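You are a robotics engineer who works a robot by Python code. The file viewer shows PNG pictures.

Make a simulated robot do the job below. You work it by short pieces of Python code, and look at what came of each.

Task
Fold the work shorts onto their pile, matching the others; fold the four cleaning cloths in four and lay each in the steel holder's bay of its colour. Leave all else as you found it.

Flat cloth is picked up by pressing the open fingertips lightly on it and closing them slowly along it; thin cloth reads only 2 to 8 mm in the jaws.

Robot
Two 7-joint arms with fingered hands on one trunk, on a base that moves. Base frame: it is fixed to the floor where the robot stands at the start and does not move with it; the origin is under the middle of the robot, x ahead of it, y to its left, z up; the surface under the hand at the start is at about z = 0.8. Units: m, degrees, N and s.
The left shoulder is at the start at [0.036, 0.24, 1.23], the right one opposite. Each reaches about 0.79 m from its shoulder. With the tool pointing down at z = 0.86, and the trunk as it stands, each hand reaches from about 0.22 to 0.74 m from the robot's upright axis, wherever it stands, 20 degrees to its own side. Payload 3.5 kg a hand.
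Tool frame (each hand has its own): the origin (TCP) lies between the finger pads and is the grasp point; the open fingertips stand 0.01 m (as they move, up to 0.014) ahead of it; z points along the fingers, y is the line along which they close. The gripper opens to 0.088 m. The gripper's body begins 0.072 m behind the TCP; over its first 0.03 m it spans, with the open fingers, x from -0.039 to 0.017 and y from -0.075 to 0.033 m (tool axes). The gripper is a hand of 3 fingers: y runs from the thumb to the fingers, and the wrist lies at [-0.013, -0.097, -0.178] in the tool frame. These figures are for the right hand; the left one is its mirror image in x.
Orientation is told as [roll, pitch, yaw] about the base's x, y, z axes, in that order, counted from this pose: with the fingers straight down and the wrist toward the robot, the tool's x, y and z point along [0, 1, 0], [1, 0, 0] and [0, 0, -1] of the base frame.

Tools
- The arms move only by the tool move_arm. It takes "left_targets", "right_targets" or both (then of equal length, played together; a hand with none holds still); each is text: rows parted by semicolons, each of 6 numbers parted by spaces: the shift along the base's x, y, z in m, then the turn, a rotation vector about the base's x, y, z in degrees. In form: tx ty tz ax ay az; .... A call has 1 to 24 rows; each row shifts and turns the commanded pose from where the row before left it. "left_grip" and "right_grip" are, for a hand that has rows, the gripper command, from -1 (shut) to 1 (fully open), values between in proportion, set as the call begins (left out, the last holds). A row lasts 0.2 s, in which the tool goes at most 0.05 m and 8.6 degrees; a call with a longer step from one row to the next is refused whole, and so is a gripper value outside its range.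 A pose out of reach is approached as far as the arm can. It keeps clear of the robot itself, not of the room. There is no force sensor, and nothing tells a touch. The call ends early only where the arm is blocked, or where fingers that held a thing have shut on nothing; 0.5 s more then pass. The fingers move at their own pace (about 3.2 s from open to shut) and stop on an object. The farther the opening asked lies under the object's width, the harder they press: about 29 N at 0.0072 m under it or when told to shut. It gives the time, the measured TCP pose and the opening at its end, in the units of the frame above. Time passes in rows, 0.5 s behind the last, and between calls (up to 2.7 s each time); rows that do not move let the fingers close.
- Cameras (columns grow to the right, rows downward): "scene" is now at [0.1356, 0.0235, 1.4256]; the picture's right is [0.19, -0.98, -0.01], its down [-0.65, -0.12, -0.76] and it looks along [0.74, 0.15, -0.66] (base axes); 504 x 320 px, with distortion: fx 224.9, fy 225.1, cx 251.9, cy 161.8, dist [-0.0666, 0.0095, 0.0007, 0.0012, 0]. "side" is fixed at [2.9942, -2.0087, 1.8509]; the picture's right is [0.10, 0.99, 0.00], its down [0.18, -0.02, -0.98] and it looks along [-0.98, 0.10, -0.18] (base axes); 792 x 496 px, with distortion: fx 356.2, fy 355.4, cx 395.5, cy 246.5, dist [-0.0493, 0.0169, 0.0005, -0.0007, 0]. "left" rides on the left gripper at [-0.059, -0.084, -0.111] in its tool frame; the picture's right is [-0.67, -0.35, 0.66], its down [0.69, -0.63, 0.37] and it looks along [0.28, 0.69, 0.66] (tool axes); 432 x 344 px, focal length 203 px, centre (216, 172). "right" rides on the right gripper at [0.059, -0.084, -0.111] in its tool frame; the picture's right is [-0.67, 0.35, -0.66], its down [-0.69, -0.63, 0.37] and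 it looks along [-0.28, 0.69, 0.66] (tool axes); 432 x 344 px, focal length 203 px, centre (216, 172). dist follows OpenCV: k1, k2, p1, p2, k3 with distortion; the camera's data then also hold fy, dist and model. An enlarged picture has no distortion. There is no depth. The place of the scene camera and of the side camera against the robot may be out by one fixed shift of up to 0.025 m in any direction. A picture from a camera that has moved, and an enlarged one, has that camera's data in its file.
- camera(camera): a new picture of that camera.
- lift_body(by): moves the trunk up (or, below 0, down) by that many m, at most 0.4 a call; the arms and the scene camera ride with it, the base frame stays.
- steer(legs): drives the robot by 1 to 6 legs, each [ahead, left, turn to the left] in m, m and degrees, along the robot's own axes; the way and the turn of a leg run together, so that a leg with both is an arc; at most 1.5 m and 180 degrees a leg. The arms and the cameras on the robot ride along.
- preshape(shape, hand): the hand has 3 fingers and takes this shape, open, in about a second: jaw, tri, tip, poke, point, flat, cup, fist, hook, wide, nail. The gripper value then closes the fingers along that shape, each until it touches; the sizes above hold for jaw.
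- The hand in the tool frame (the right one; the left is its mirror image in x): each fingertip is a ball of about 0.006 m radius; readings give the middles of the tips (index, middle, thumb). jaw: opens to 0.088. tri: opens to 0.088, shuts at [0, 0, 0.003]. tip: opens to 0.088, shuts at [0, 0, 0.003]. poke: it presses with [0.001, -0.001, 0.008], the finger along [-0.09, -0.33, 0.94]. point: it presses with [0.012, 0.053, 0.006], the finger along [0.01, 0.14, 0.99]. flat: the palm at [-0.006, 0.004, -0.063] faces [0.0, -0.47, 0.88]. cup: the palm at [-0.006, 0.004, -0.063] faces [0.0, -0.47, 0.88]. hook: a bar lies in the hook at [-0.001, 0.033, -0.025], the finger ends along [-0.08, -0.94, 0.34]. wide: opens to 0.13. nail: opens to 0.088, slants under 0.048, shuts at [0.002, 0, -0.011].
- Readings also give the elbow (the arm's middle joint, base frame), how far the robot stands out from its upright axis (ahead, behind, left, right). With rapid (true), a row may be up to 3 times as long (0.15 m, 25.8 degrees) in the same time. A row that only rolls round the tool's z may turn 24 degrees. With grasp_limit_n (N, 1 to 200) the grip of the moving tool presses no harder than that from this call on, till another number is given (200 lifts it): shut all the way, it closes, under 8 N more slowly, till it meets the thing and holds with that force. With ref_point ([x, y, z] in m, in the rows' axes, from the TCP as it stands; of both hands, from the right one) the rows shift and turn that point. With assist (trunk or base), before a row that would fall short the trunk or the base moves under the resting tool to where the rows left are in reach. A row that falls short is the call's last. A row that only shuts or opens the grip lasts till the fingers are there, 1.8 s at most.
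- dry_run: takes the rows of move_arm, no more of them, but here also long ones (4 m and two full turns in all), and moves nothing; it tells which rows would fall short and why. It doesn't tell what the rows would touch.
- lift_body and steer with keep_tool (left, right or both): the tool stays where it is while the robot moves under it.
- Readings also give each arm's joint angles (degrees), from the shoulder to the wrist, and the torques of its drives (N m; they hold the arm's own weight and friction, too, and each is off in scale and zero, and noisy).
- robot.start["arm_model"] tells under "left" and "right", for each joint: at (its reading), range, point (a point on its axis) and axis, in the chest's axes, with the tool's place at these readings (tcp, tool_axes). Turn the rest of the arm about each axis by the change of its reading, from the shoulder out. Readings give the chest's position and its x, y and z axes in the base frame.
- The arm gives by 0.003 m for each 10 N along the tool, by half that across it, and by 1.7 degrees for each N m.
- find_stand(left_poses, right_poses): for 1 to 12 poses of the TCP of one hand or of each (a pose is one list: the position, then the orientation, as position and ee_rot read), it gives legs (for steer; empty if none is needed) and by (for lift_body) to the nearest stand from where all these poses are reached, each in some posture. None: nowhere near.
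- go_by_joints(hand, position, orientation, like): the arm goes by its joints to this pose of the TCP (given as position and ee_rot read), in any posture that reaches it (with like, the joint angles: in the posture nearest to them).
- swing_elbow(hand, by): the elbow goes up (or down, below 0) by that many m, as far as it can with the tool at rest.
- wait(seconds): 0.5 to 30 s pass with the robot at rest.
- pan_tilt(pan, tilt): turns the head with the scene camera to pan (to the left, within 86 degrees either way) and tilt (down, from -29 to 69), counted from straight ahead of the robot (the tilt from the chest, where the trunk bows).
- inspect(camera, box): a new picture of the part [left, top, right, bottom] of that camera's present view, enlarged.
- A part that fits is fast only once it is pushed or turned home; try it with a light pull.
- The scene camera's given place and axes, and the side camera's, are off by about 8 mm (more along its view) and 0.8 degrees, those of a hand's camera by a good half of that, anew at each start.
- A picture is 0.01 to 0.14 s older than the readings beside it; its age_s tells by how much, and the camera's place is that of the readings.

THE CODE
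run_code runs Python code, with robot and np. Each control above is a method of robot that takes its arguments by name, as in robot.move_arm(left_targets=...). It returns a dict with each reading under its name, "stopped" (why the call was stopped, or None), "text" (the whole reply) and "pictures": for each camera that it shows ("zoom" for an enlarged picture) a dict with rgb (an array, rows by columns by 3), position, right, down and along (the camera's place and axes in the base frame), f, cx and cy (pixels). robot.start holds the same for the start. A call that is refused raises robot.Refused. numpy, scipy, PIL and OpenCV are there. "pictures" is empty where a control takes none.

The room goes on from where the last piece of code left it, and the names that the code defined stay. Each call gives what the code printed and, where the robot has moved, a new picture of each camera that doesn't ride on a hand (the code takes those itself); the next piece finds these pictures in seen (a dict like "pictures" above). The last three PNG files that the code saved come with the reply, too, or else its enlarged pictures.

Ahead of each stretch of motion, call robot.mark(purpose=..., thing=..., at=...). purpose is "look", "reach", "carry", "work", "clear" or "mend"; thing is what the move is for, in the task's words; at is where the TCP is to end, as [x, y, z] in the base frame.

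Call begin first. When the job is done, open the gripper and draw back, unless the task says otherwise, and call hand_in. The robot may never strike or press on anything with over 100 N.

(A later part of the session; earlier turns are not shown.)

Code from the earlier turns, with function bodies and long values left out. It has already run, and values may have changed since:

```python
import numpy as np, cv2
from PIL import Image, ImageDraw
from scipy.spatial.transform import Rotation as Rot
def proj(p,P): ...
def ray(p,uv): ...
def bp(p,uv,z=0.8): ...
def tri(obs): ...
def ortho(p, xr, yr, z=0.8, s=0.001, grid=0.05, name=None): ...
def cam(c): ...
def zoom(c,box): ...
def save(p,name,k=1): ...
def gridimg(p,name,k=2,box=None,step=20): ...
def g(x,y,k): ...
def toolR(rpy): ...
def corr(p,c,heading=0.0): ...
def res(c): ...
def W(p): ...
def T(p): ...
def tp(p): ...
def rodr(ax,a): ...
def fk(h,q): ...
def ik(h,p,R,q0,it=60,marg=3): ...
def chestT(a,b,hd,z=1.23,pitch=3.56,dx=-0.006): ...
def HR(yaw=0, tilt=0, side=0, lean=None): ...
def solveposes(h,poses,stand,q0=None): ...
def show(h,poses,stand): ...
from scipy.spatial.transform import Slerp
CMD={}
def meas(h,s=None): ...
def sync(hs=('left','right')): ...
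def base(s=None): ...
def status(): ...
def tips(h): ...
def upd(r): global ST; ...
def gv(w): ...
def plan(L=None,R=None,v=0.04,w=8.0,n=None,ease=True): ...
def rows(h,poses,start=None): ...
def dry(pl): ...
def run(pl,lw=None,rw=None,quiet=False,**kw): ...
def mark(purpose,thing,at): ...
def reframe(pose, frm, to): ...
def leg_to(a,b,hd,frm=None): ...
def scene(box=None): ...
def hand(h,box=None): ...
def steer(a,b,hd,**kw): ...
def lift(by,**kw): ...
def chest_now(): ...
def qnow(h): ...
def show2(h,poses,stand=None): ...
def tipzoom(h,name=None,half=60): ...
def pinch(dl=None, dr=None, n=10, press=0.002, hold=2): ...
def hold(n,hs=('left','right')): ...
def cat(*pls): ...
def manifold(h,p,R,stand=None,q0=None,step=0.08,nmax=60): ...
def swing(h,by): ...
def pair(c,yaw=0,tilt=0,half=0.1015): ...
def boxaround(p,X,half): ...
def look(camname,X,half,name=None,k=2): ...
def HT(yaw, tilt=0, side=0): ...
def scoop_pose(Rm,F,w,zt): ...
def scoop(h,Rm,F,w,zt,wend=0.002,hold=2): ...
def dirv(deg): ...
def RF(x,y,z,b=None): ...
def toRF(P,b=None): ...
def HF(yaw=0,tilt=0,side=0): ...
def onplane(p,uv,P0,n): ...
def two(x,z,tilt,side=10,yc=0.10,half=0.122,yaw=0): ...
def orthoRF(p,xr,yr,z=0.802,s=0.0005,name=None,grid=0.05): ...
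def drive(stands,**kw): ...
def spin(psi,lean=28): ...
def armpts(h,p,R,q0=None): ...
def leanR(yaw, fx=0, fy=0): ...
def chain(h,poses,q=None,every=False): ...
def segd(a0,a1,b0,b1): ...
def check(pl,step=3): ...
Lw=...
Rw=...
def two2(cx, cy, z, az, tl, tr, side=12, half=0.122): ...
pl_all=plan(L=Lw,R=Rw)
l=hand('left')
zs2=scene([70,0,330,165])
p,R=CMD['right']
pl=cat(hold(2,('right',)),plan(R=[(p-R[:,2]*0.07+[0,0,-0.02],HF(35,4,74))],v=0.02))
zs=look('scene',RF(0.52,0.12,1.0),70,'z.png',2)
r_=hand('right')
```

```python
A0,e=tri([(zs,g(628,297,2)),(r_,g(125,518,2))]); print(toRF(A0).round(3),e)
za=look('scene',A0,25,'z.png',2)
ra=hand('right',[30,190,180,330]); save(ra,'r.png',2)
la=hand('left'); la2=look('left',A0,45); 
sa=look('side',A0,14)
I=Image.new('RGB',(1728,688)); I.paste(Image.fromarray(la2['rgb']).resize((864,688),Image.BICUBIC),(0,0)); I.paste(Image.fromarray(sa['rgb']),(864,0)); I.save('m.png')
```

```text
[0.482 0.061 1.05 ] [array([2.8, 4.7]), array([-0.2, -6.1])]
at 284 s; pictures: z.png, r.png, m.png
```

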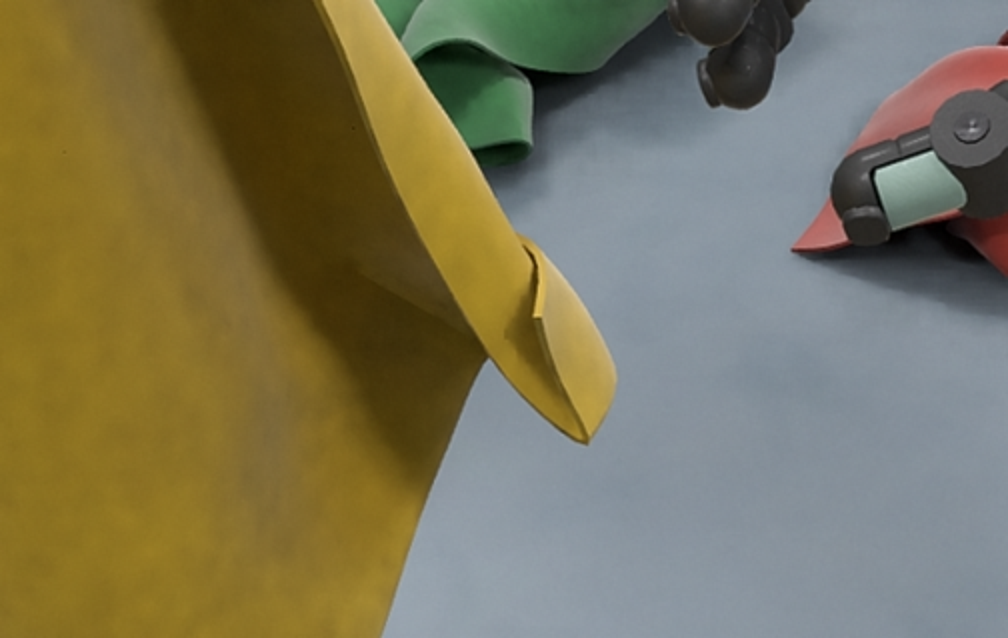

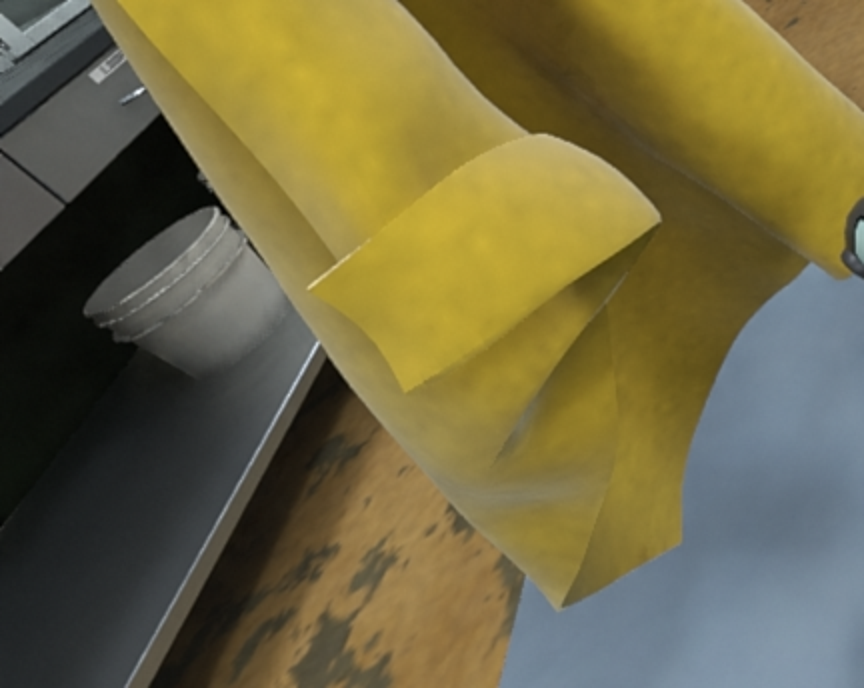

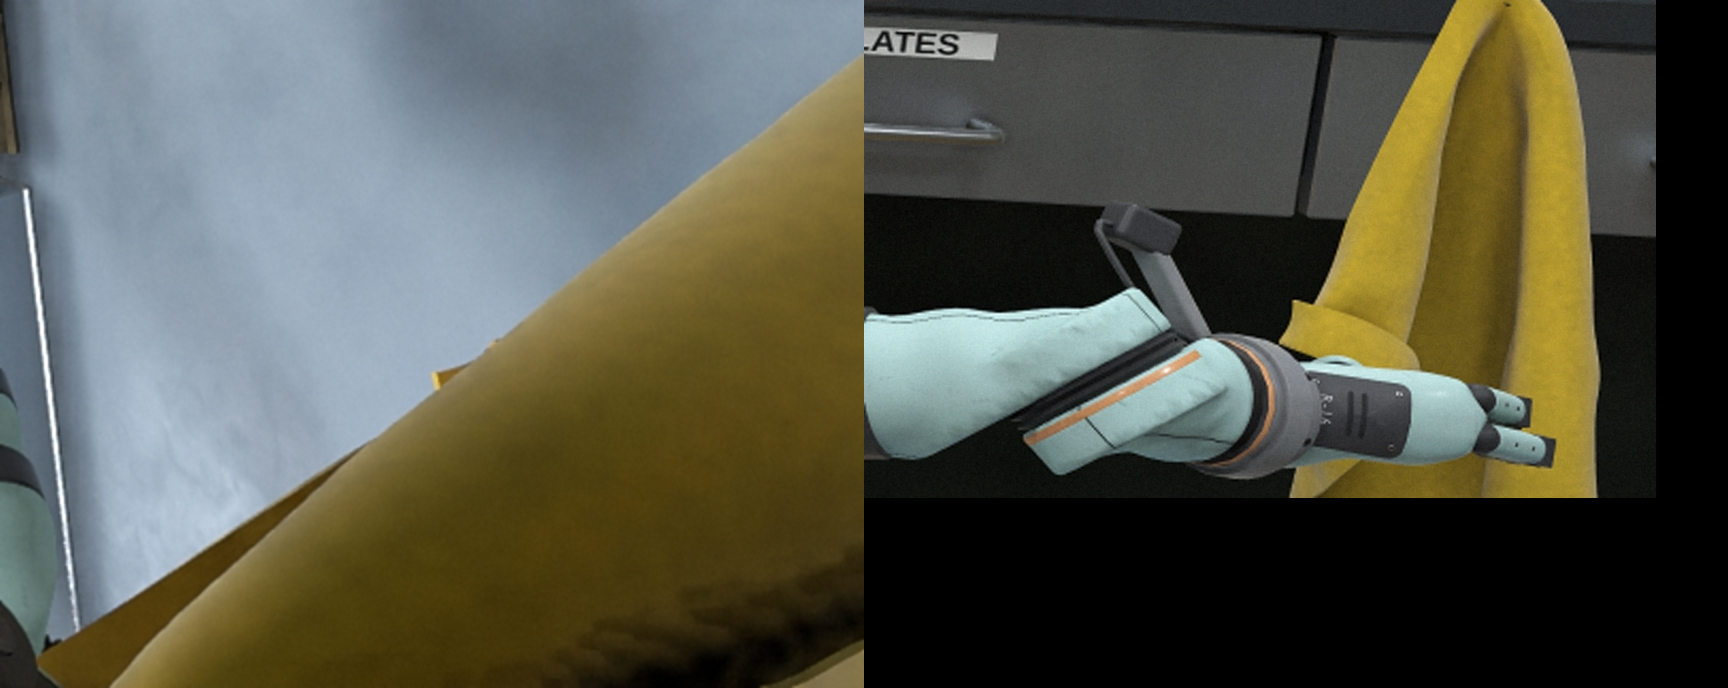

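```python
def epi(p,uv,q,uvs):
    # point on the ray of (p,uv) closest to the polyline uvs in q
    d=ray(p,uv); ts=np.linspace(0.03,1.0,2000); P=p['position']+np.outer(ts,d)
    U=np.array([proj(q,x) for x in P]); S=np.concatenate([np.linspace(a,b,60) for a,b in zip(uvs[:-1],uvs[1:])])
    D=np.linalg.norm(U[:,None]-S[None],axis=2); i=D.min(1).argmin(); return P[i],D.min()
for n,a,b in [('A',(538,318),(307,289)),('F',(588,442),(407,391)),('top',(525,238),(535,135)),('F2',(617,378),(660,222))]:
    X,e=tri([(za,g(*a,2)),(ra,g(*b,2))]); print(n,toRF(X).round(4),e,'side',(proj(sa,X)+[864,0]).round(),'left',((proj(la2,X)+.5)*2).round())
X,e=tri([(la2,g(433,374,2)),(ra,g(307,289,2))]); print('A l/r',toRF(X).round(4),e,'side',(proj(sa,X)+[864,0]).round())
edge=[g(*u,2) for u in [(320,5),(385,170),(440,280),(490,358),(540,410),(588,442)]]
for b in [(130,15),(210,110),(280,190),(335,260)]:
    X,e=epi(ra,g(*b,2),za,edge); print('edge',toRF(X).round(4),round(e,1))
print('Rtips in scene',[((proj(za,t)+.5)*2).round() for t in tips('right')], 'px/mm',za['f']*2/np.linalg.norm(za['position']-tips('right')[2])/1000)
print(toRF(ra['position']),toRF(za['position']),toRF(la2['position']))
```

```text
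A [0.491  0.0599 1.0447] [array([0.3, 0.6]), array([-0. , -0.6])] side [1277.  273.] left [467. 386.]
F [0.4907 0.0559 1.0236] [array([-0.6, -0.9]), array([0. , 1.1])] side [1263.  315.] left [527. 354.]
top [0.5234 0.0675 1.0372] [array([-4.4, -9.8]), array([0.8, 9.2])] side [1355.  308.] left [572. 533.]
F2 [0.5279 0.0592 1.0116] [array([-10.1, -18.6]), array([ 1.6, 19.5])] side [1341.  363.] left [632. 510.]
A l/r [0.4899 0.0552 1.0464] [array([4.2, 5.8]), array([-10.1,   7. ])] side [1267.  270.]
edge [0.4943 0.0806 1.0865] 0.9
edge [0.4932 0.0778 1.0696] 0.6
edge [0.4929 0.0741 1.0546] 0.6
edge [0.4924 0.0699 1.042 ] 0.5
Rtips in scene [array([717.,   3.]), array([741.,  68.]), array([873., 199.])] px/mm 5.74042569152699
[ 0.5515 -0.0978  1.1036] [ 0.1688 -0.0085  1.2987] [0.445  0.2794 1.2541]
at 284 s; pictures: none, as the robot has not moved
```

```python
c,Rc=chest_now()
Rg=HF(100,18,-45); print('axes',[ (Rot.from_euler('z',-base()[2],degrees=True).apply(Rg[:,i])).round(2) for i in range(3)])
Rw=[(RF(0.555,-0.01,1.055),HF(55,10,40)),(RF(0.50,-0.005,1.08),HF(83,16,-12)),(RF(0.487,0.037,1.066),Rg)]
pl=plan(R=Rw); r=dry(pl); chain('right',Rw)
if 'every row is in reach' in r['text']:
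    mark('reach','yellow cloth',RF(0.505,0.058,1.034))
    run(pl,rw=0.024)
    ra=look('right',A0,60,'r.png',2)
    sa=look('side',A0,14,'z2.png',1.5)
    za=look('scene',A0,25); la2=look('left',A0,45)
    I=Image.new('RGB',(1872,688)); I.paste(Image.fromarray(la2['rgb']).resize((864,688),Image.BICUBIC),(0,0)); I.paste(Image.fromarray(za['rgb']).resize((1008,638),Image.BICUBIC),(864,0)); I.save('m.png')
```

```text
axes [array([-0.72, -0.01, -0.7 ]), array([-0.28,  0.92,  0.28]), array([ 0.64,  0.39, -0.66])]
17 rows; dry: every row is in reach
right fingertips at the last pose, as now bent (base frame): [[0.687, 0.461, 1.068], [0.697, 0.462, 1.078], [0.708, 0.417, 1.058]]
   right [ 0.555 -0.01   1.055] err 0.000/0.000 [ 73.  34. -31.  73. 128. -86.  26.] el [ 0.36 -0.32  1.06] wr [ 0.58 -0.18  1.17]
   right [ 0.5   -0.005  1.08 ] err 0.000/0.000 [ 70.  38. -29. 105. 106. -86.   6.] el [ 0.35 -0.35  1.06] wr [ 0.46 -0.14  1.22]
   right [0.487 0.037 1.066] err 0.000/0.000 [ 57.  29. -26. 117.  84. -74. -24.] el [ 0.32 -0.32  0.98] wr [ 0.41 -0.12  1.17]
t 288.3 base [ 0.097  0.41  22.1  ] chest z 1.1378 stopped None
  left [0.495  0.7299 1.1952] off [-1.2  1.4  0.2] 0.2deg w 0.0 elbow [0.178 0.936 1.219] q [92.3, 74.0, -44.8, 101.4, 152.6, -89.2, -66.2]
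  right [0.5325 0.6281 1.067 ] off [-1.6  0.7  1. ] 0.2deg w 0.0235 elbow [0.512 0.231 0.982] q [57.5, 28.4, -25.5, 118.2, 83.5, -75.5, -23.0]
at 288 s; pictures: scene, side, r.png, z2.png, m.png
```

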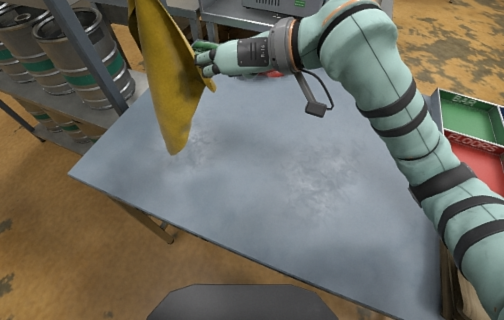

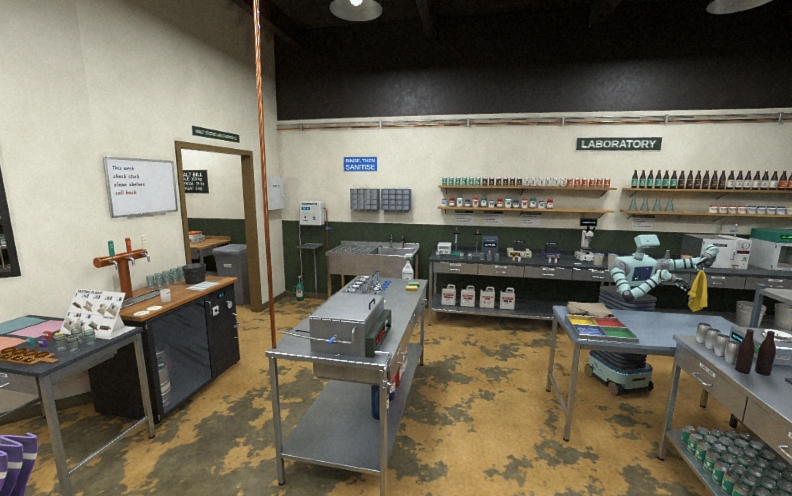

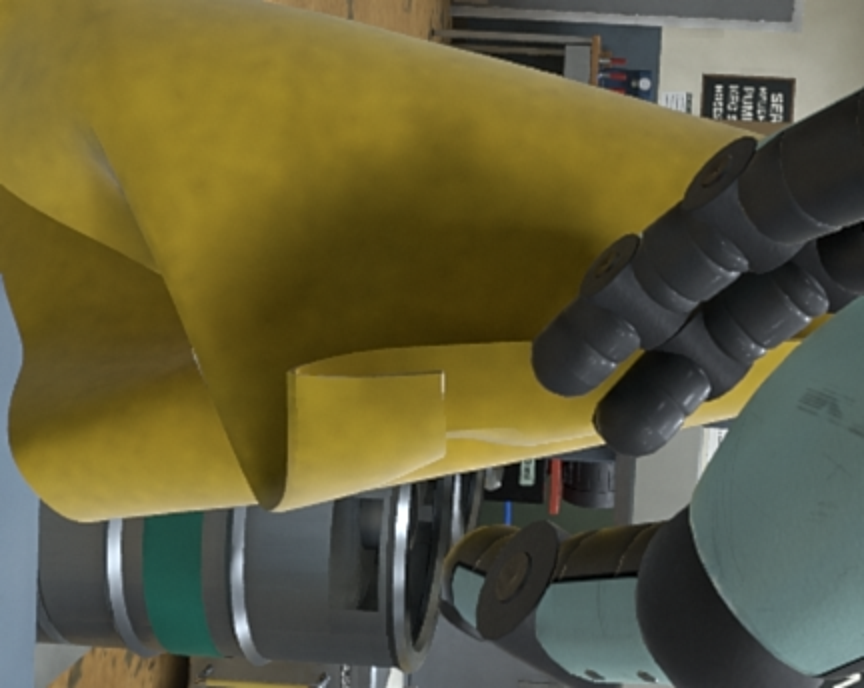

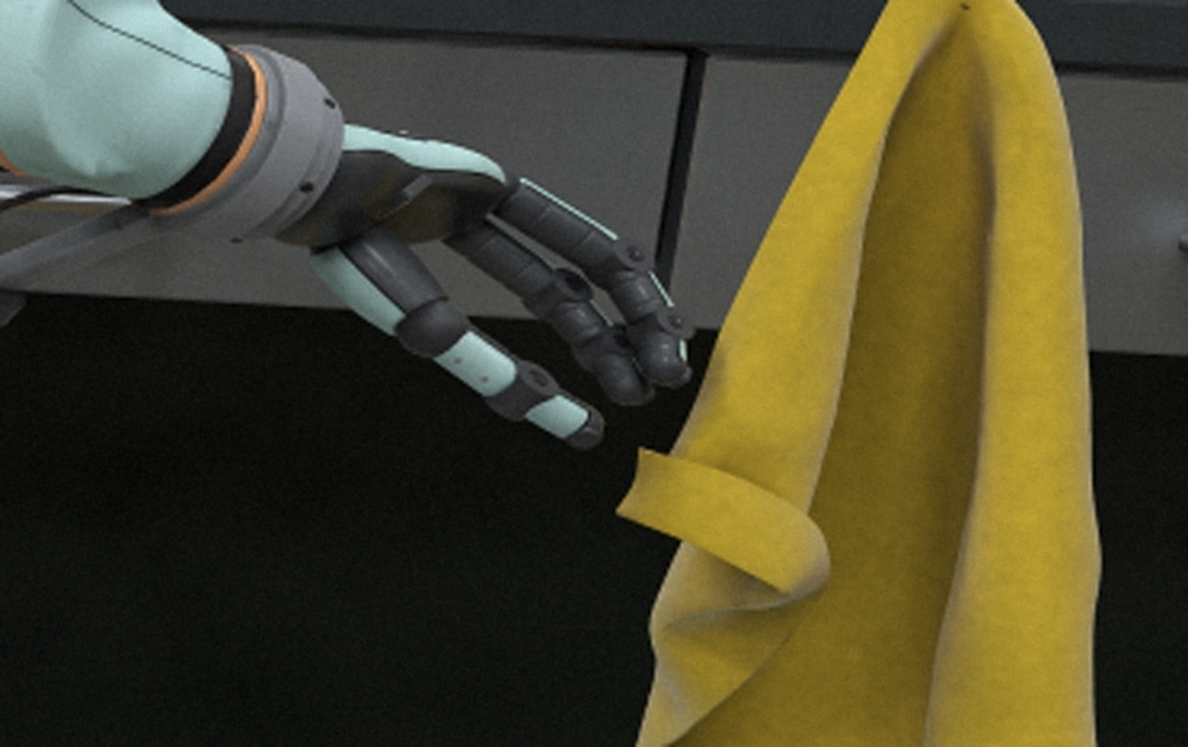

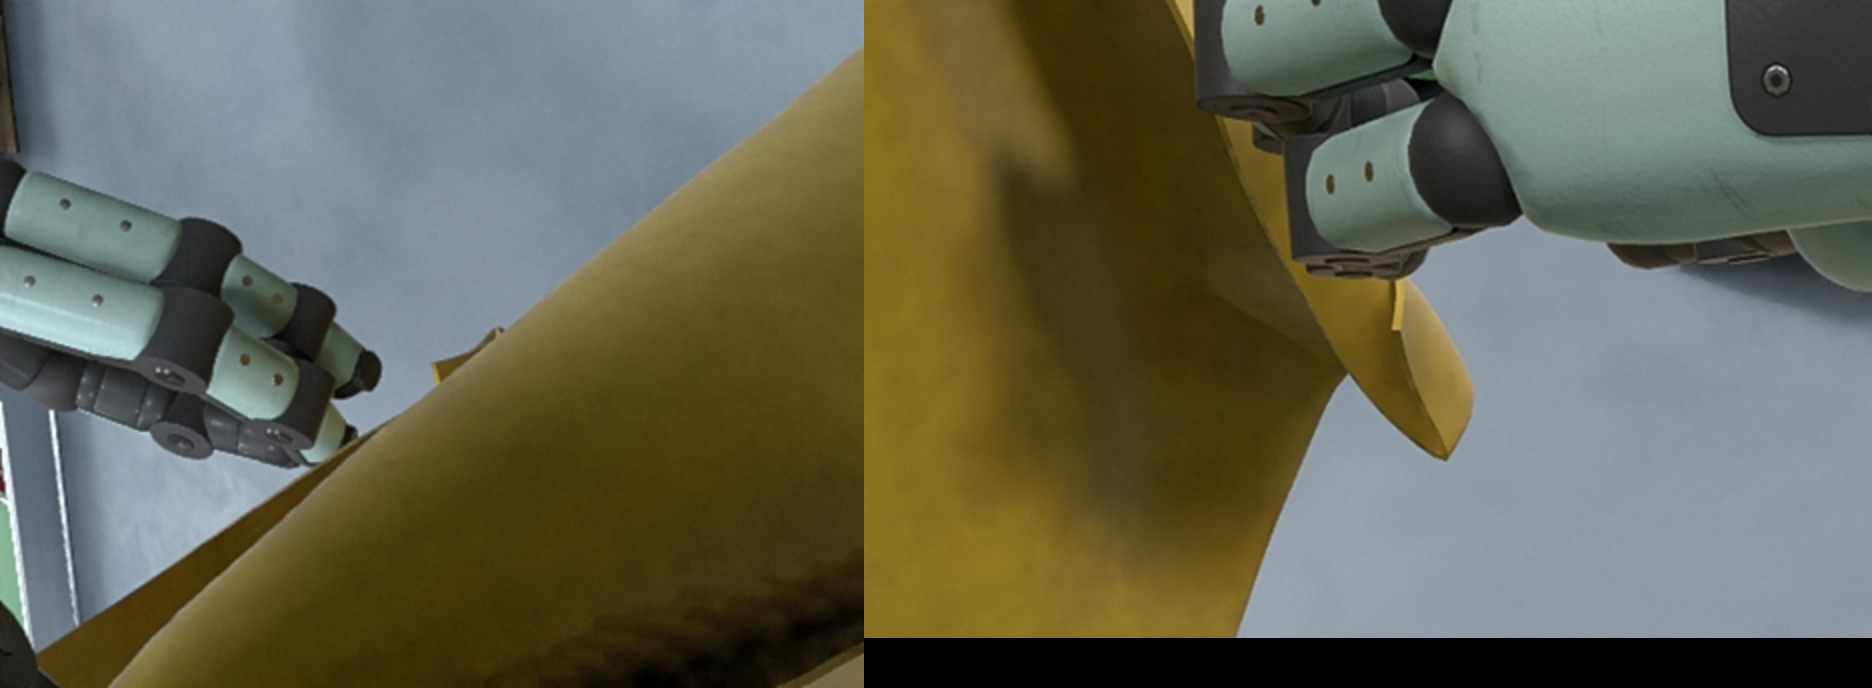

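```python
tr=tips('right'); print([toRF(t).round(4) for t in tr])
print('side',[((proj(sa,t)+.5)*1.5).round() for t in tr]); print('right',[((proj(ra,t)+.5)*2).round() for t in tr]); print('left',[((proj(la2,t)+.5)*2).round() for t in tr])
def shifted(p,pairs,k):
    # pixel offset seen minus projected, from known points
    return np.mean([g(*u,k)-proj(p,X) for X,u in pairs],axis=0)
os_=shifted(sa,[(tr[0],(622,383)),(tr[1],(660,360)),(tr[2],(583,427))],1.5)
or_=shifted(ra,[(tr[0],(572,355)),(tr[1],(640,412))],2); print(os_,or_)
for n,a,b in [('A',(639,449),(443,372)),('F',(616,515),(288,373)),('top',(735,472),(444,458)),('F2',(785,594),(275,510))]:
    X,e=tri([(sa,g(*a,1.5)-os_),(ra,g(*b,2)-or_)]); print(n,toRF(X).round(4),e,'left',((proj(la2,X)+.5)*2).round())
edge=[g(*u,2)-or_ for u in [(290,372),(350,355),(440,345),(530,342)]]
for a in [(672,452),(700,385)]:
    d=ray(sa,g(*a,1.5)-os_); ts=np.linspace(2.9,3.6,3000); P=sa['position']+np.outer(ts,d); U=np.array([proj(ra,x) for x in P]); S=np.concatenate([np.linspace(u,v,60) for u,v in zip(edge[:-1],edge[1:])])
    Dd=np.linalg.norm(U[:,None]-S[None],axis=2).min(1); print('edge',toRF(P[Dd.argmin()]).round(4),Dd.min().round(1))
```

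```text
[array([0.4796, 0.056 , 1.0665]), array([0.4892, 0.056 , 1.0757]), array([0.4935, 0.0224, 1.0603])]
side [array([586., 337.]), array([619., 318.]), array([538., 373.])]
right [array([552., 354.]), array([615., 416.]), array([474., 596.])]
left [array([351., 365.]), array([329., 430.]), array([285., 437.])]
[27.023  31.6295] [11.4414 -0.9494]
A [0.4855 0.058  1.0469] [array([ 0.4, -1.3]), array([-2.1,  0.2])] left [443. 362.]
F [0.4848 0.0542 1.025 ] [array([ 1.1, -2.2]), array([-4. ,  0.3])] left [507. 328.]
top [0.508  0.0684 1.0451] [array([ 0.1, -0.3]), array([-0.2, -0. ])] left [525. 469.]
F2 [0.5257 0.0739 1.0117] [array([ 2.5, -4.7]), array([-7.3,  0.8])] left [691. 497.]
edge [ 0.8333 -0.3703  1.1785] nan
edge [ 0.8334 -0.3647  1.1971] nan
at 288 s; pictures: none, as the robot has not moved
```

```python
A=RF(0.4855,0.058,1.0469)
for az in (0,10,20,30):
    for sl in (0,-0.004):
        P=RF(0.4855+0.02*np.cos(np.radians(az)),0.058+0.02*np.sin(np.radians(az)),1.0469+sl)
        print(az,sl,'scene',((proj(za,P)-proj(za,A))*2).round(),'right',((proj(ra,P)-proj(ra,A))*2).round(),'side',((proj(sa,P)-proj(sa,A))*1.5).round(),'left',((proj(la2,P)-proj(la2,A))*2).round())
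rb=look('right',A,25,'r.png',2)
```

```text
0 0 scene [ 13. -92.] right [  4. 113.] side [62. 19.] left [ 30. 100.]
0 -0.004 scene [ 17. -68.] right [-23. 111.] side [60. 30.] left [44. 93.]
10 0 scene [-11. -91.] right [ 8. 98.] side [70. 18.] left [43. 97.]
10 -0.004 scene [ -7. -67.] right [-18.  96.] side [68. 30.] left [57. 91.]
20 0 scene [-36. -87.] right [11. 80.] side [75. 16.] left [55. 92.]
20 -0.004 scene [-31. -63.] right [-14.  78.] side [74. 28.] left [70. 85.]
30 0 scene [-59. -81.] right [15. 61.] side [79. 14.] left [65. 83.]
30 -0.004 scene [-54. -57.] right [-10.  59.] side [77. 26.] left [80. 77.]
at 288 s; pictures: r.png
```

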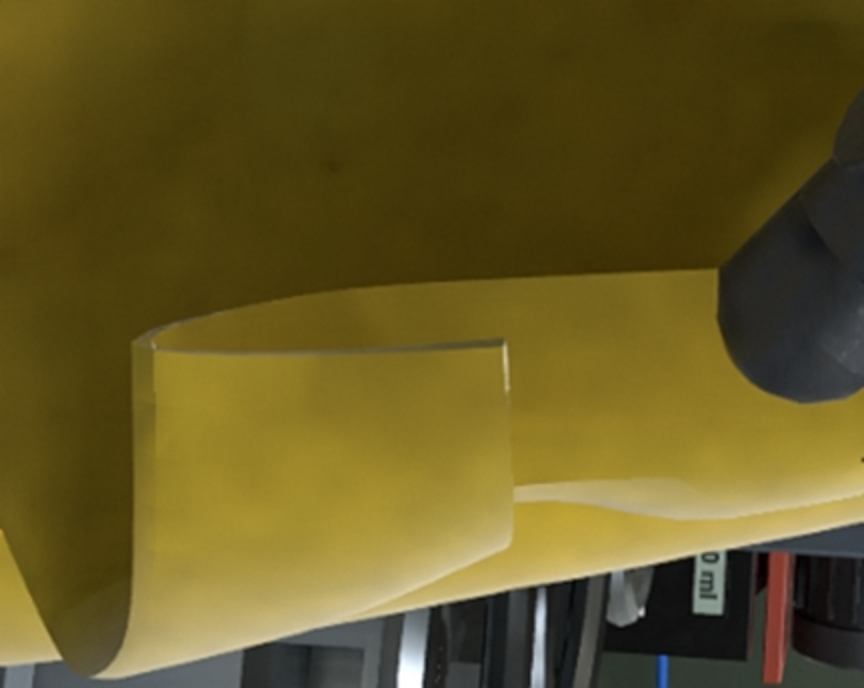

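```python
Rg=HF(109,18,-45)
pl=plan(R=[(RF(0.499,0.050,1.060),Rg),(RF(0.5005,0.0495,1.048),Rg),(RF(0.501,0.048,1.036),Rg)],v=0.009)
run(pl)
rb=look('right',A,45,'r.png',2)
sa=look('side',A,11,'z2.png',1.5)
la2=look('left',A,45,'l.png',2)
```

```text
t 290.1 base [ 0.097  0.41  22.1  ] chest z 1.1378 stopped None
  left [0.495  0.73   1.1952] off [-1.2  1.5  0.2] 0.2deg w 0.0 elbow [0.178 0.936 1.219] q [92.3, 74.0, -44.8, 101.4, 152.6, -89.2, -66.2]
  right [0.5413 0.6437 1.0369] off [-1.6  0.8  0.9] 0.1deg w 0.0235 elbow [0.506 0.236 0.973] q [56.2, 26.6, -26.0, 108.8, 94.3, -72.3, -42.0]
at 290 s; pictures: scene, side, r.png, z2.png, l.png
```

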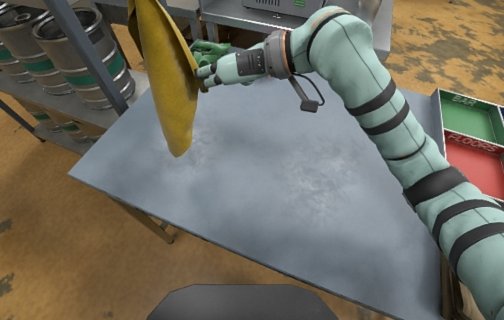

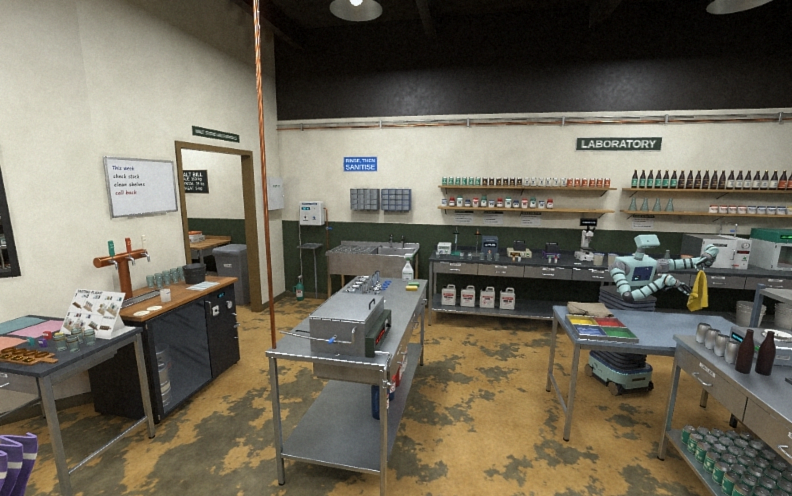

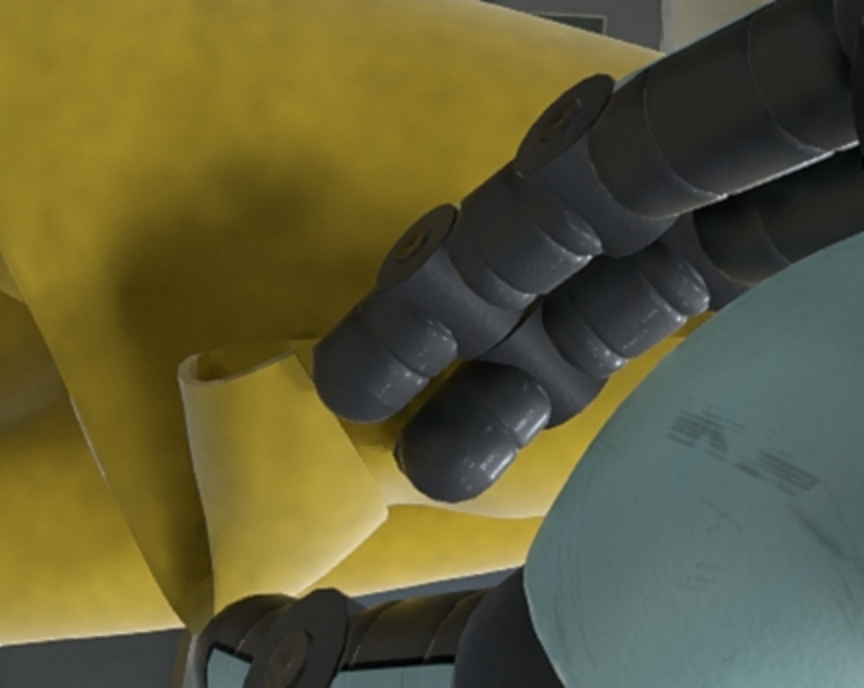

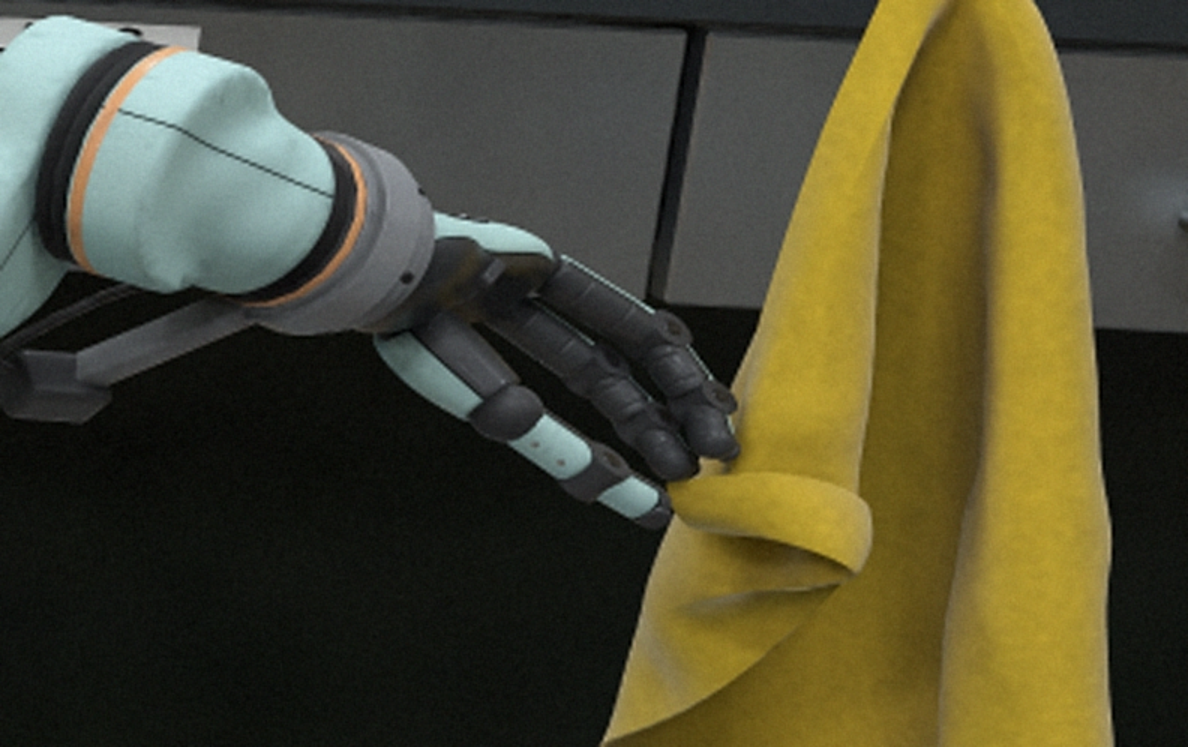

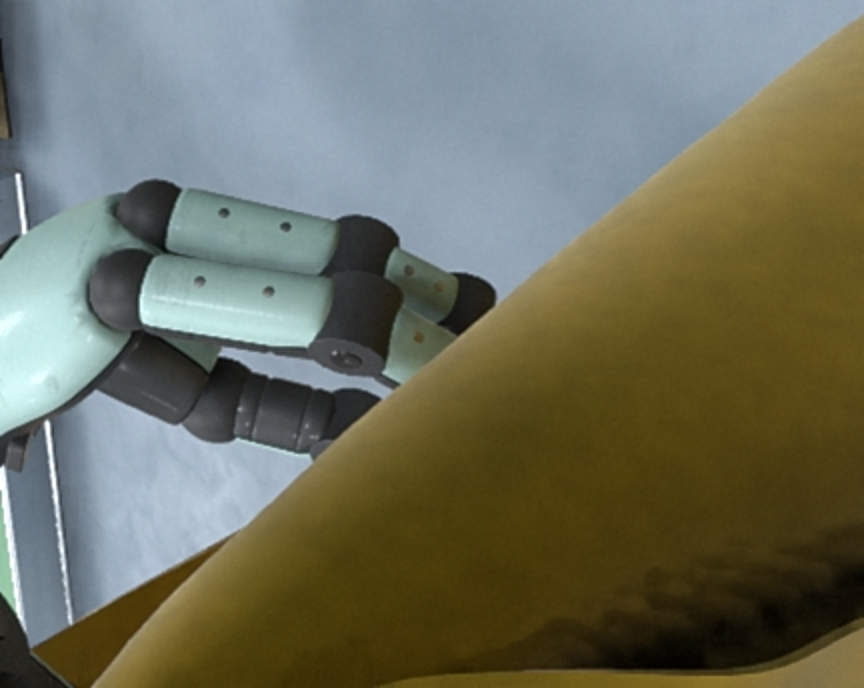

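```python
mark('work','yellow cloth',RF(0.505,0.05,1.004))
pl=plan(R=[(RF(0.505,0.050,1.004),Rg)],v=0.009)
run(pl)
A1=RF(0.50,0.07,1.01)
rb=look('right',A1,60,'r.png',2)
sa=look('side',A1,14,'z2.png',1.5)
za=look('scene',A1,25,'z.png',2)
```

```text
t 291.8 base [ 0.097  0.41  22.1  ] chest z 1.138 stopped None
  left [0.495  0.7299 1.1951] off [-1.2  1.4  0.1] 0.2deg w 0.0 elbow [0.178 0.936 1.219] q [92.3, 74.0, -44.8, 101.4, 152.6, -89.2, -66.2]
  right [0.5445 0.6471 1.0047] off [-1.3  0.9  0.7] 0.1deg w 0.0235 elbow [0.492 0.236 0.953] q [52.2, 24.4, -26.4, 107.0, 92.4, -71.0, -47.3]
at 293 s; pictures: scene, side, r.png, z2.png, z.png
```

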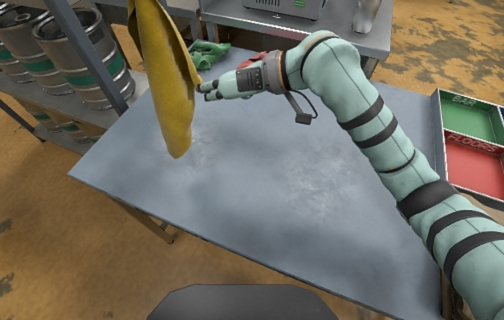

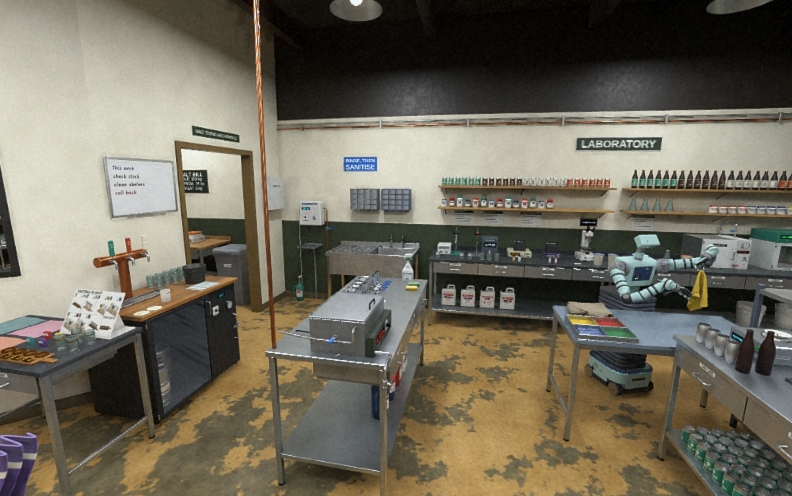

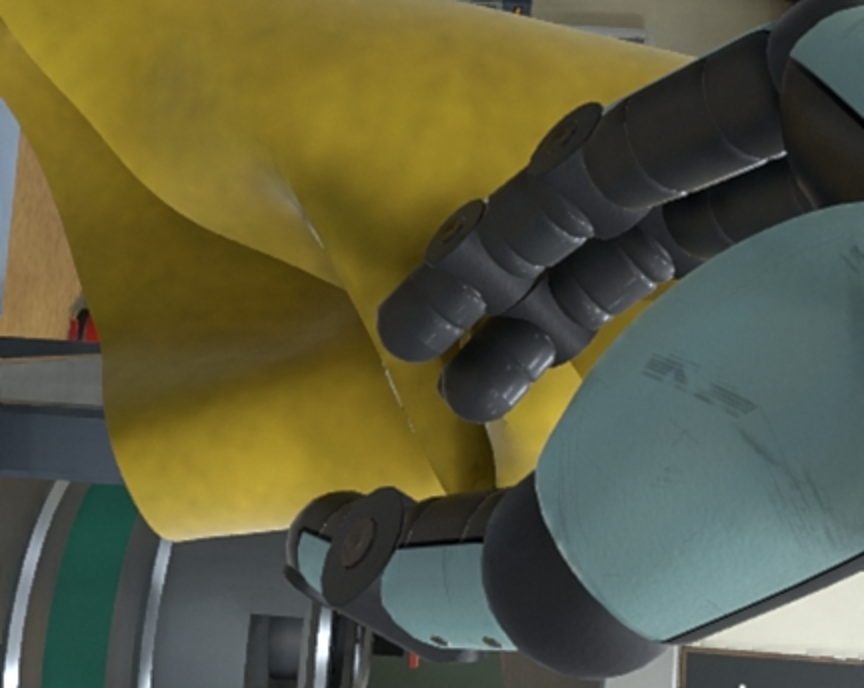

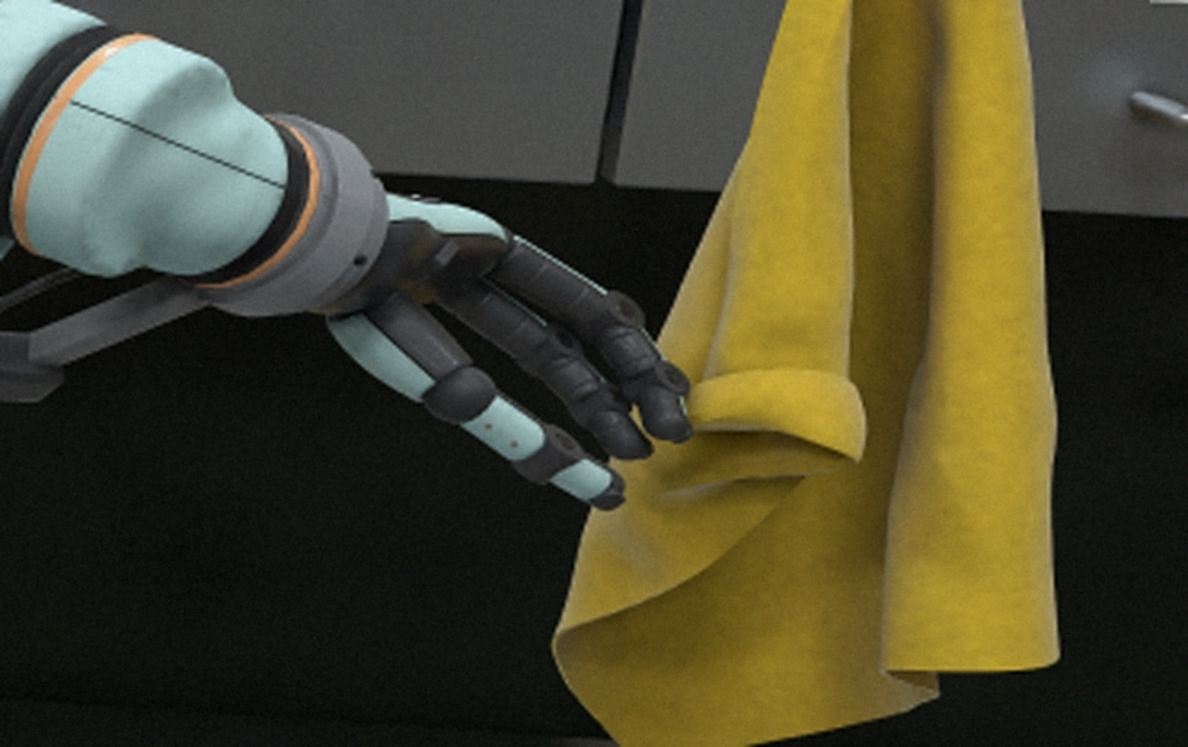

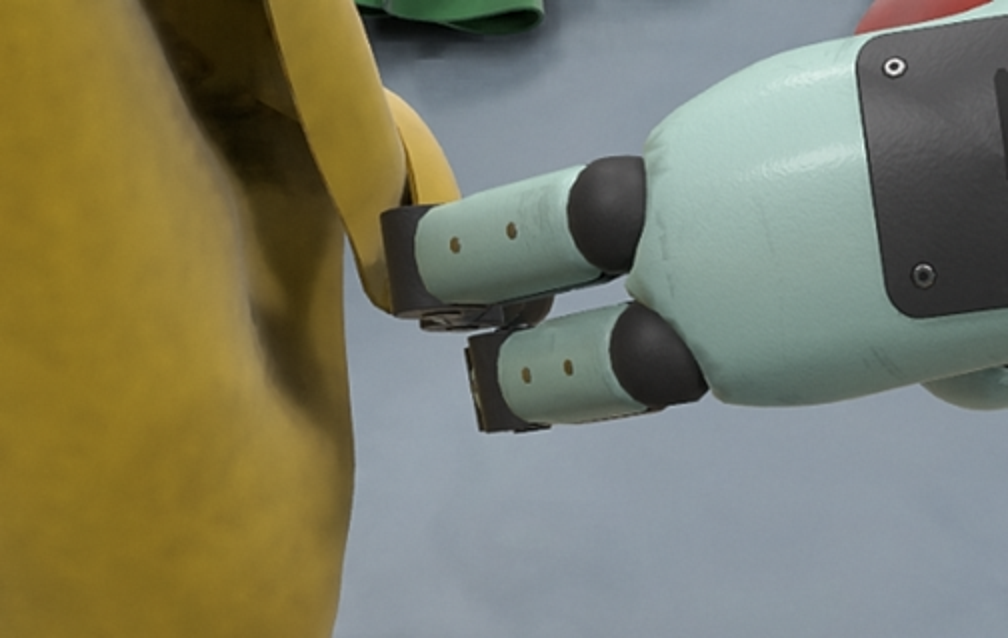

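```python
c,Rc=chest_now()
Rgoal=HF(-48,0,85)
print(np.degrees(Rot.from_matrix(Rgoal@CMD['right'][1].T).magnitude()))
S=Slerp([0,1],Rot.from_matrix([CMD['right'][1],Rgoal]))
Rw=[(RF(0.485,0.015,1.012),S(0.2).as_matrix()),(RF(0.465,0.01,1.022),S(0.6).as_matrix()),(RF(0.462,0.028,1.027),Rgoal)]
pl=plan(R=Rw); r=dry(pl); chain('right',Rw)
```

```text
158.83802486531113
21 rows; dry: every row is in reach
right fingertips at the last pose, as now bent (base frame): [[0.689, 0.418, 1.033], [0.688, 0.417, 1.019], [0.662, 0.442, 1.028]]
   right [0.485 0.015 1.012] err 0.000/0.000 [ 36.  22. -17. 115.  89. -58. -36.] el [ 0.23 -0.32  0.89] wr [ 0.42 -0.17  1.06]
   right [0.465 0.01  1.022] err 0.000/0.000 [  8. -14. -13. 126.  54. -43.  -3.] el [ 0.08 -0.16  0.84] wr [ 0.32 -0.13  0.99]
   right [0.462 0.028 1.027] err 0.000/0.000 [  5. -20. -38. 126. -34. -58. 120.] el [ 0.06 -0.12  0.86] wr [ 0.26 -0.02  1.03]
at 293 s; pictures: scene, side
```

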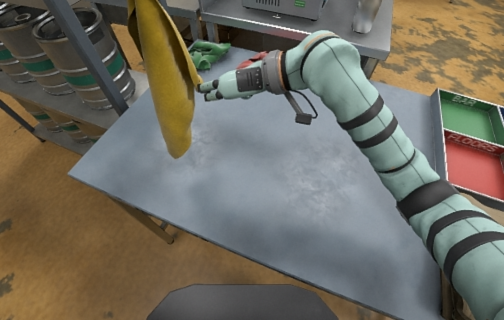

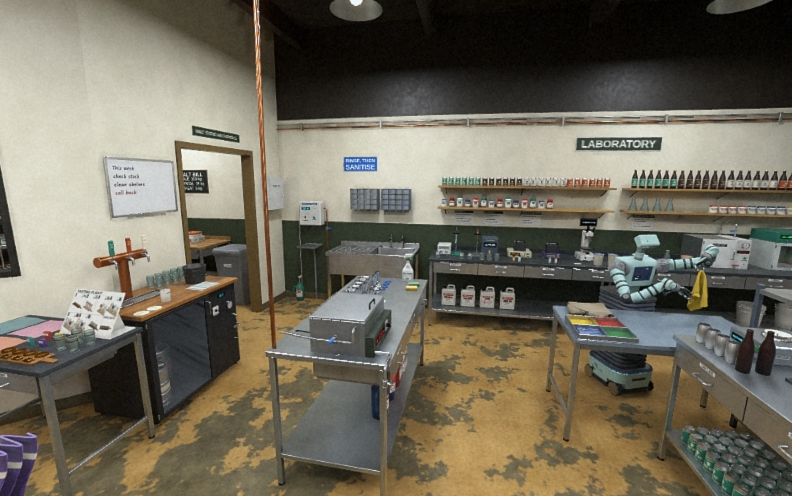

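```python
Lr=CMD['left'][1]
Lw=[(RF(0.50,0.145,1.195),Lr),(RF(0.53,0.125,1.195),Lr),(RF(0.55,0.095,1.195),Lr),(RF(0.555,0.085,1.195),Lr)]
Rw=[(RF(0.495,0.005,1.012),HF(72,24,-18)),(RF(0.50,-0.025,1.022),HF(22,24,22)),(RF(0.51,-0.04,1.028),HF(-22,12,58)),(RF(0.525,-0.033,1.03),HF(-46,0,78))]
pl=plan(L=Lw,R=Rw); r=dry(pl); check(pl,3)
```

```text
23 rows; dry: every row is in reach
left fingertips at the last pose, as now bent (base frame): [[0.76, 0.495, 1.191], [0.769, 0.486, 1.199], [0.766, 0.494, 1.196]]
right fingertips at the last pose, as now bent (base frame): [[0.757, 0.363, 1.035], [0.755, 0.361, 1.022], [0.729, 0.386, 1.03]]
0 d 0.216 arms 0.25 L 0.000 [ 92.  74. -45. 101. 152. -89. -66.] [0.28 0.46 1.22] R 0.000 [ 52.  25. -26. 108.  91. -71. -43.] [ 0.3  -0.31  0.95]
3 d 0.226 arms 0.25 L 0.000 [ 92.  73. -45. 100. 152. -90. -67.] [0.28 0.45 1.22] R 0.000 [ 50.  28. -25. 116.  80. -74.  -9.] [ 0.29 -0.33  0.95]
6 d 0.232 arms 0.25 L 0.000 [ 93.  71. -46.  98. 152. -90. -67.] [0.29 0.45 1.22] R 0.000 [ 49.  28. -24. 120.  72. -81.  20.] [ 0.29 -0.33  0.95]
9 d 0.233 arms 0.26 L 0.000 [ 94.  69. -47.  94. 151. -91. -68.] [0.3  0.44 1.22] R 0.000 [ 45.  25. -20. 123.  64. -86.  45.] [ 0.28 -0.33  0.93]
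12 d 0.231 arms 0.26 L 0.000 [ 95.  66. -48.  91. 149. -91. -68.] [0.31 0.42 1.22] R 0.000 [ 43.  20. -18. 126.  58. -96.  69.] [ 0.27 -0.31  0.91]
15 d 0.226 arms 0.27 L 0.000 [ 97.  62. -49.  88. 148. -91. -68.] [0.32 0.41 1.22] R 0.000 [ 36.  12. -16. 130.  43. -94.  84.] [ 0.23 -0.27  0.88]
18 d 0.219 arms 0.28 L 0.000 [ 98.  60. -50.  86. 147. -91. -68.] [0.33 0.4  1.22] R 0.000 [ 30.   1. -16. 131.  26. -93.  99.] [ 0.2  -0.22  0.86]
21 d 0.207 arms 0.28 L 0.000 [ 98.  58. -50.  84. 146. -91. -68.] [0.33 0.39 1.22] R 0.000 [ 23.  -7. -20. 128.  -1. -76. 113.] [ 0.15 -0.18  0.85]
22 d 0.205 arms 0.28 L 0.000 [ 99.  58. -50.  84. 146. -91. -68.] [0.33 0.39 1.22] R 0.000 [ 22.  -9. -21. 126.  -6. -74. 116.] [ 0.15 -0.17  0.85]
at 293 s; pictures: scene, side
```

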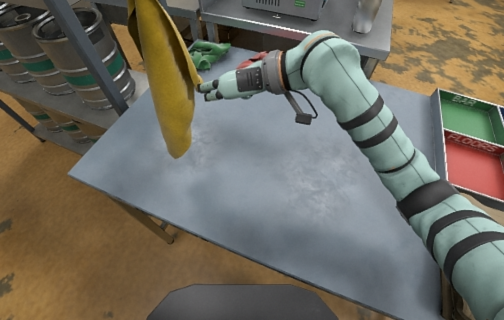

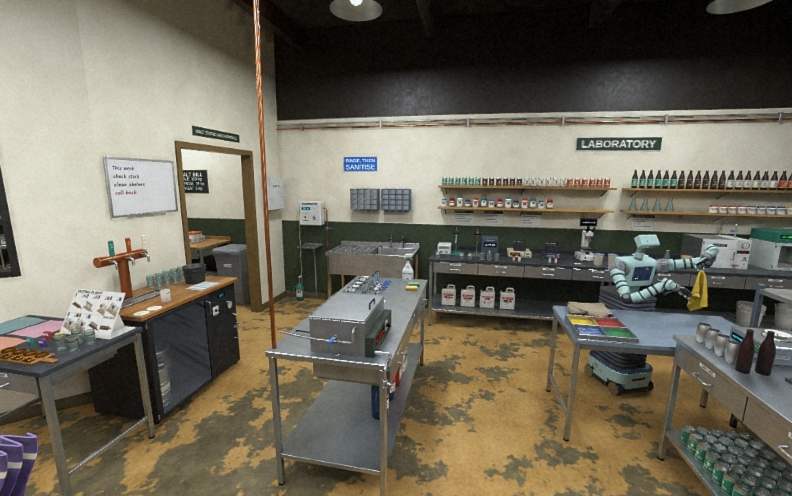

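```python
def simswing(h,by,q=None):
    q=(qnow(h) if q is None else q).copy(); p0,R0,pts,axs=fk(h,q); z0=(Rc@pts[3])[2]
    for _ in range(300):
        pc,Rcur,pts,axs=fk(h,q)
        if abs((Rc@pts[3])[2]-z0)>=abs(by): break
        J=np.concatenate([np.cross(axs,pc-pts).T,axs.T]); n=np.linalg.svd(J)[2][-1]
        dz=(Rc@fk(h,q+n*0.01)[2][3])[2]-(Rc@pts[3])[2]
        q,e=ik(h,p0,R0,q+n*0.02*np.sign(dz*by))
    return q
def check(pl,step=3,ql=None,qr=None):
    ql=qnow('left') if ql is None else ql; qr=qnow('right') if qr is None else qr
    N=len(next(iter(pl.values())))
    Lp=pl.get('left',[CMD['left']]*N); Rp=pl.get('right',[CMD['right']]*N)
    for i,((p,R),(pr,Rr_)) in enumerate(zip(Lp,Rp)):
        ql,e,P=armpts('left',p,R,ql); qr,e2,Q=armpts('right',pr,Rr_,qr)
        La=[P[3],P[5],toRF(p-R[:,2]*0.07)]; Ra=[Q[3],Q[5],toRF(pr-Rr_[:,2]*0.07)]
        dm=min(segd(La[a],La[a+1],Ra[b],Ra[b+1]) for a in (0,1) for b in (0,1))
        if i%step==0 or i==N-1: print(i,'d %.3f arms %.2f'%(np.linalg.norm(p-pr),dm),'L %.3f'%e,np.degrees(ql).round(),P[3].round(2),'R %.3f'%e2,np.degrees(qr).round(),Q[3].round(2))
    return ql,qr
for by in (0.08,0.14):
    print(by); check(pl,5,qr=simswing('right',by))
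```

```text
0.08
0 d 0.216 arms 0.25 L 0.000 [ 92.  74. -45. 101. 152. -89. -66.] [0.28 0.46 1.22] R 0.000 [ 64.  43. -47. 109.  93. -44. -44.] [ 0.33 -0.37  1.04]
5 d 0.231 arms 0.25 L 0.000 [ 93.  72. -46.  98. 152. -90. -67.] [0.28 0.45 1.22] R 0.000 [ 63.  47. -44. 119.  71. -57.  20.] [ 0.32 -0.4   1.04]
10 d 0.232 arms 0.26 L 0.000 [ 94.  68. -47.  93. 150. -91. -68.] [0.3  0.43 1.22] R 0.000 [ 54.  43. -35. 125.  59. -72.  67.] [ 0.3  -0.39  1.  ]
15 d 0.226 arms 0.27 L 0.000 [ 97.  62. -49.  88. 148. -91. -68.] [0.32 0.41 1.22] R 0.000 [ 44.  33. -29. 130.  43. -86. 104.] [ 0.27 -0.36  0.94]
20 d 0.212 arms 0.28 L 0.000 [ 98.  58. -50.  85. 146. -91. -68.] [0.33 0.39 1.22] R 0.000 [ 33.  15. -28. 130.  13. -89. 132.] [ 0.22 -0.28  0.87]
22 d 0.205 arms 0.28 L 0.000 [ 99.  58. -50.  84. 146. -91. -68.] [0.33 0.39 1.22] R 0.000 [ 31.   9. -30. 127.  -0. -85. 140.] [ 0.2  -0.26  0.86]
0.14
0 d 0.216 arms 0.25 L 0.000 [ 92.  74. -45. 101. 152. -89. -66.] [0.28 0.46 1.22] R 0.000 [ 76.  50. -64. 109.  95. -27. -46.] [ 0.34 -0.39  1.1 ]
5 d 0.231 arms 0.25 L 0.000 [ 93.  72. -46.  98. 152. -90. -67.] [0.28 0.45 1.22] R 0.000 [ 73.  54. -57. 120.  66. -45.  27.] [ 0.32 -0.41  1.1 ]
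10 d 0.232 arms 0.26 L 0.000 [ 94.  68. -47.  93. 150. -91. -68.] [0.3  0.43 1.22] R 0.000 [ 62.  52. -45. 125.  55. -64.  74.] [ 0.3  -0.41  1.05]
15 d 0.226 arms 0.27 L 0.000 [ 97.  62. -49.  88. 148. -91. -68.] [0.32 0.41 1.22] R 0.000 [ 50.  43. -37. 131.  42. -81. 114.] [ 0.28 -0.4   0.98]
20 d 0.212 arms 0.28 L 0.000 [ 98.  58. -50.  85. 146. -91. -68.] [0.33 0.39 1.22] R 0.000 [ 38.  24. -34. 130.  16. -92. 144.] [ 0.24 -0.32  0.9 ]
22 d 0.205 arms 0.28 L 0.000 [ 99.  58. -50.  84. 146. -91. -68.] [0.33 0.39 1.22] R 0.000 [ 36.  17. -35. 127.   4. -91. 153.] [ 0.23 -0.29  0.88]
at 293 s; pictures: none, as the robot has not moved
```

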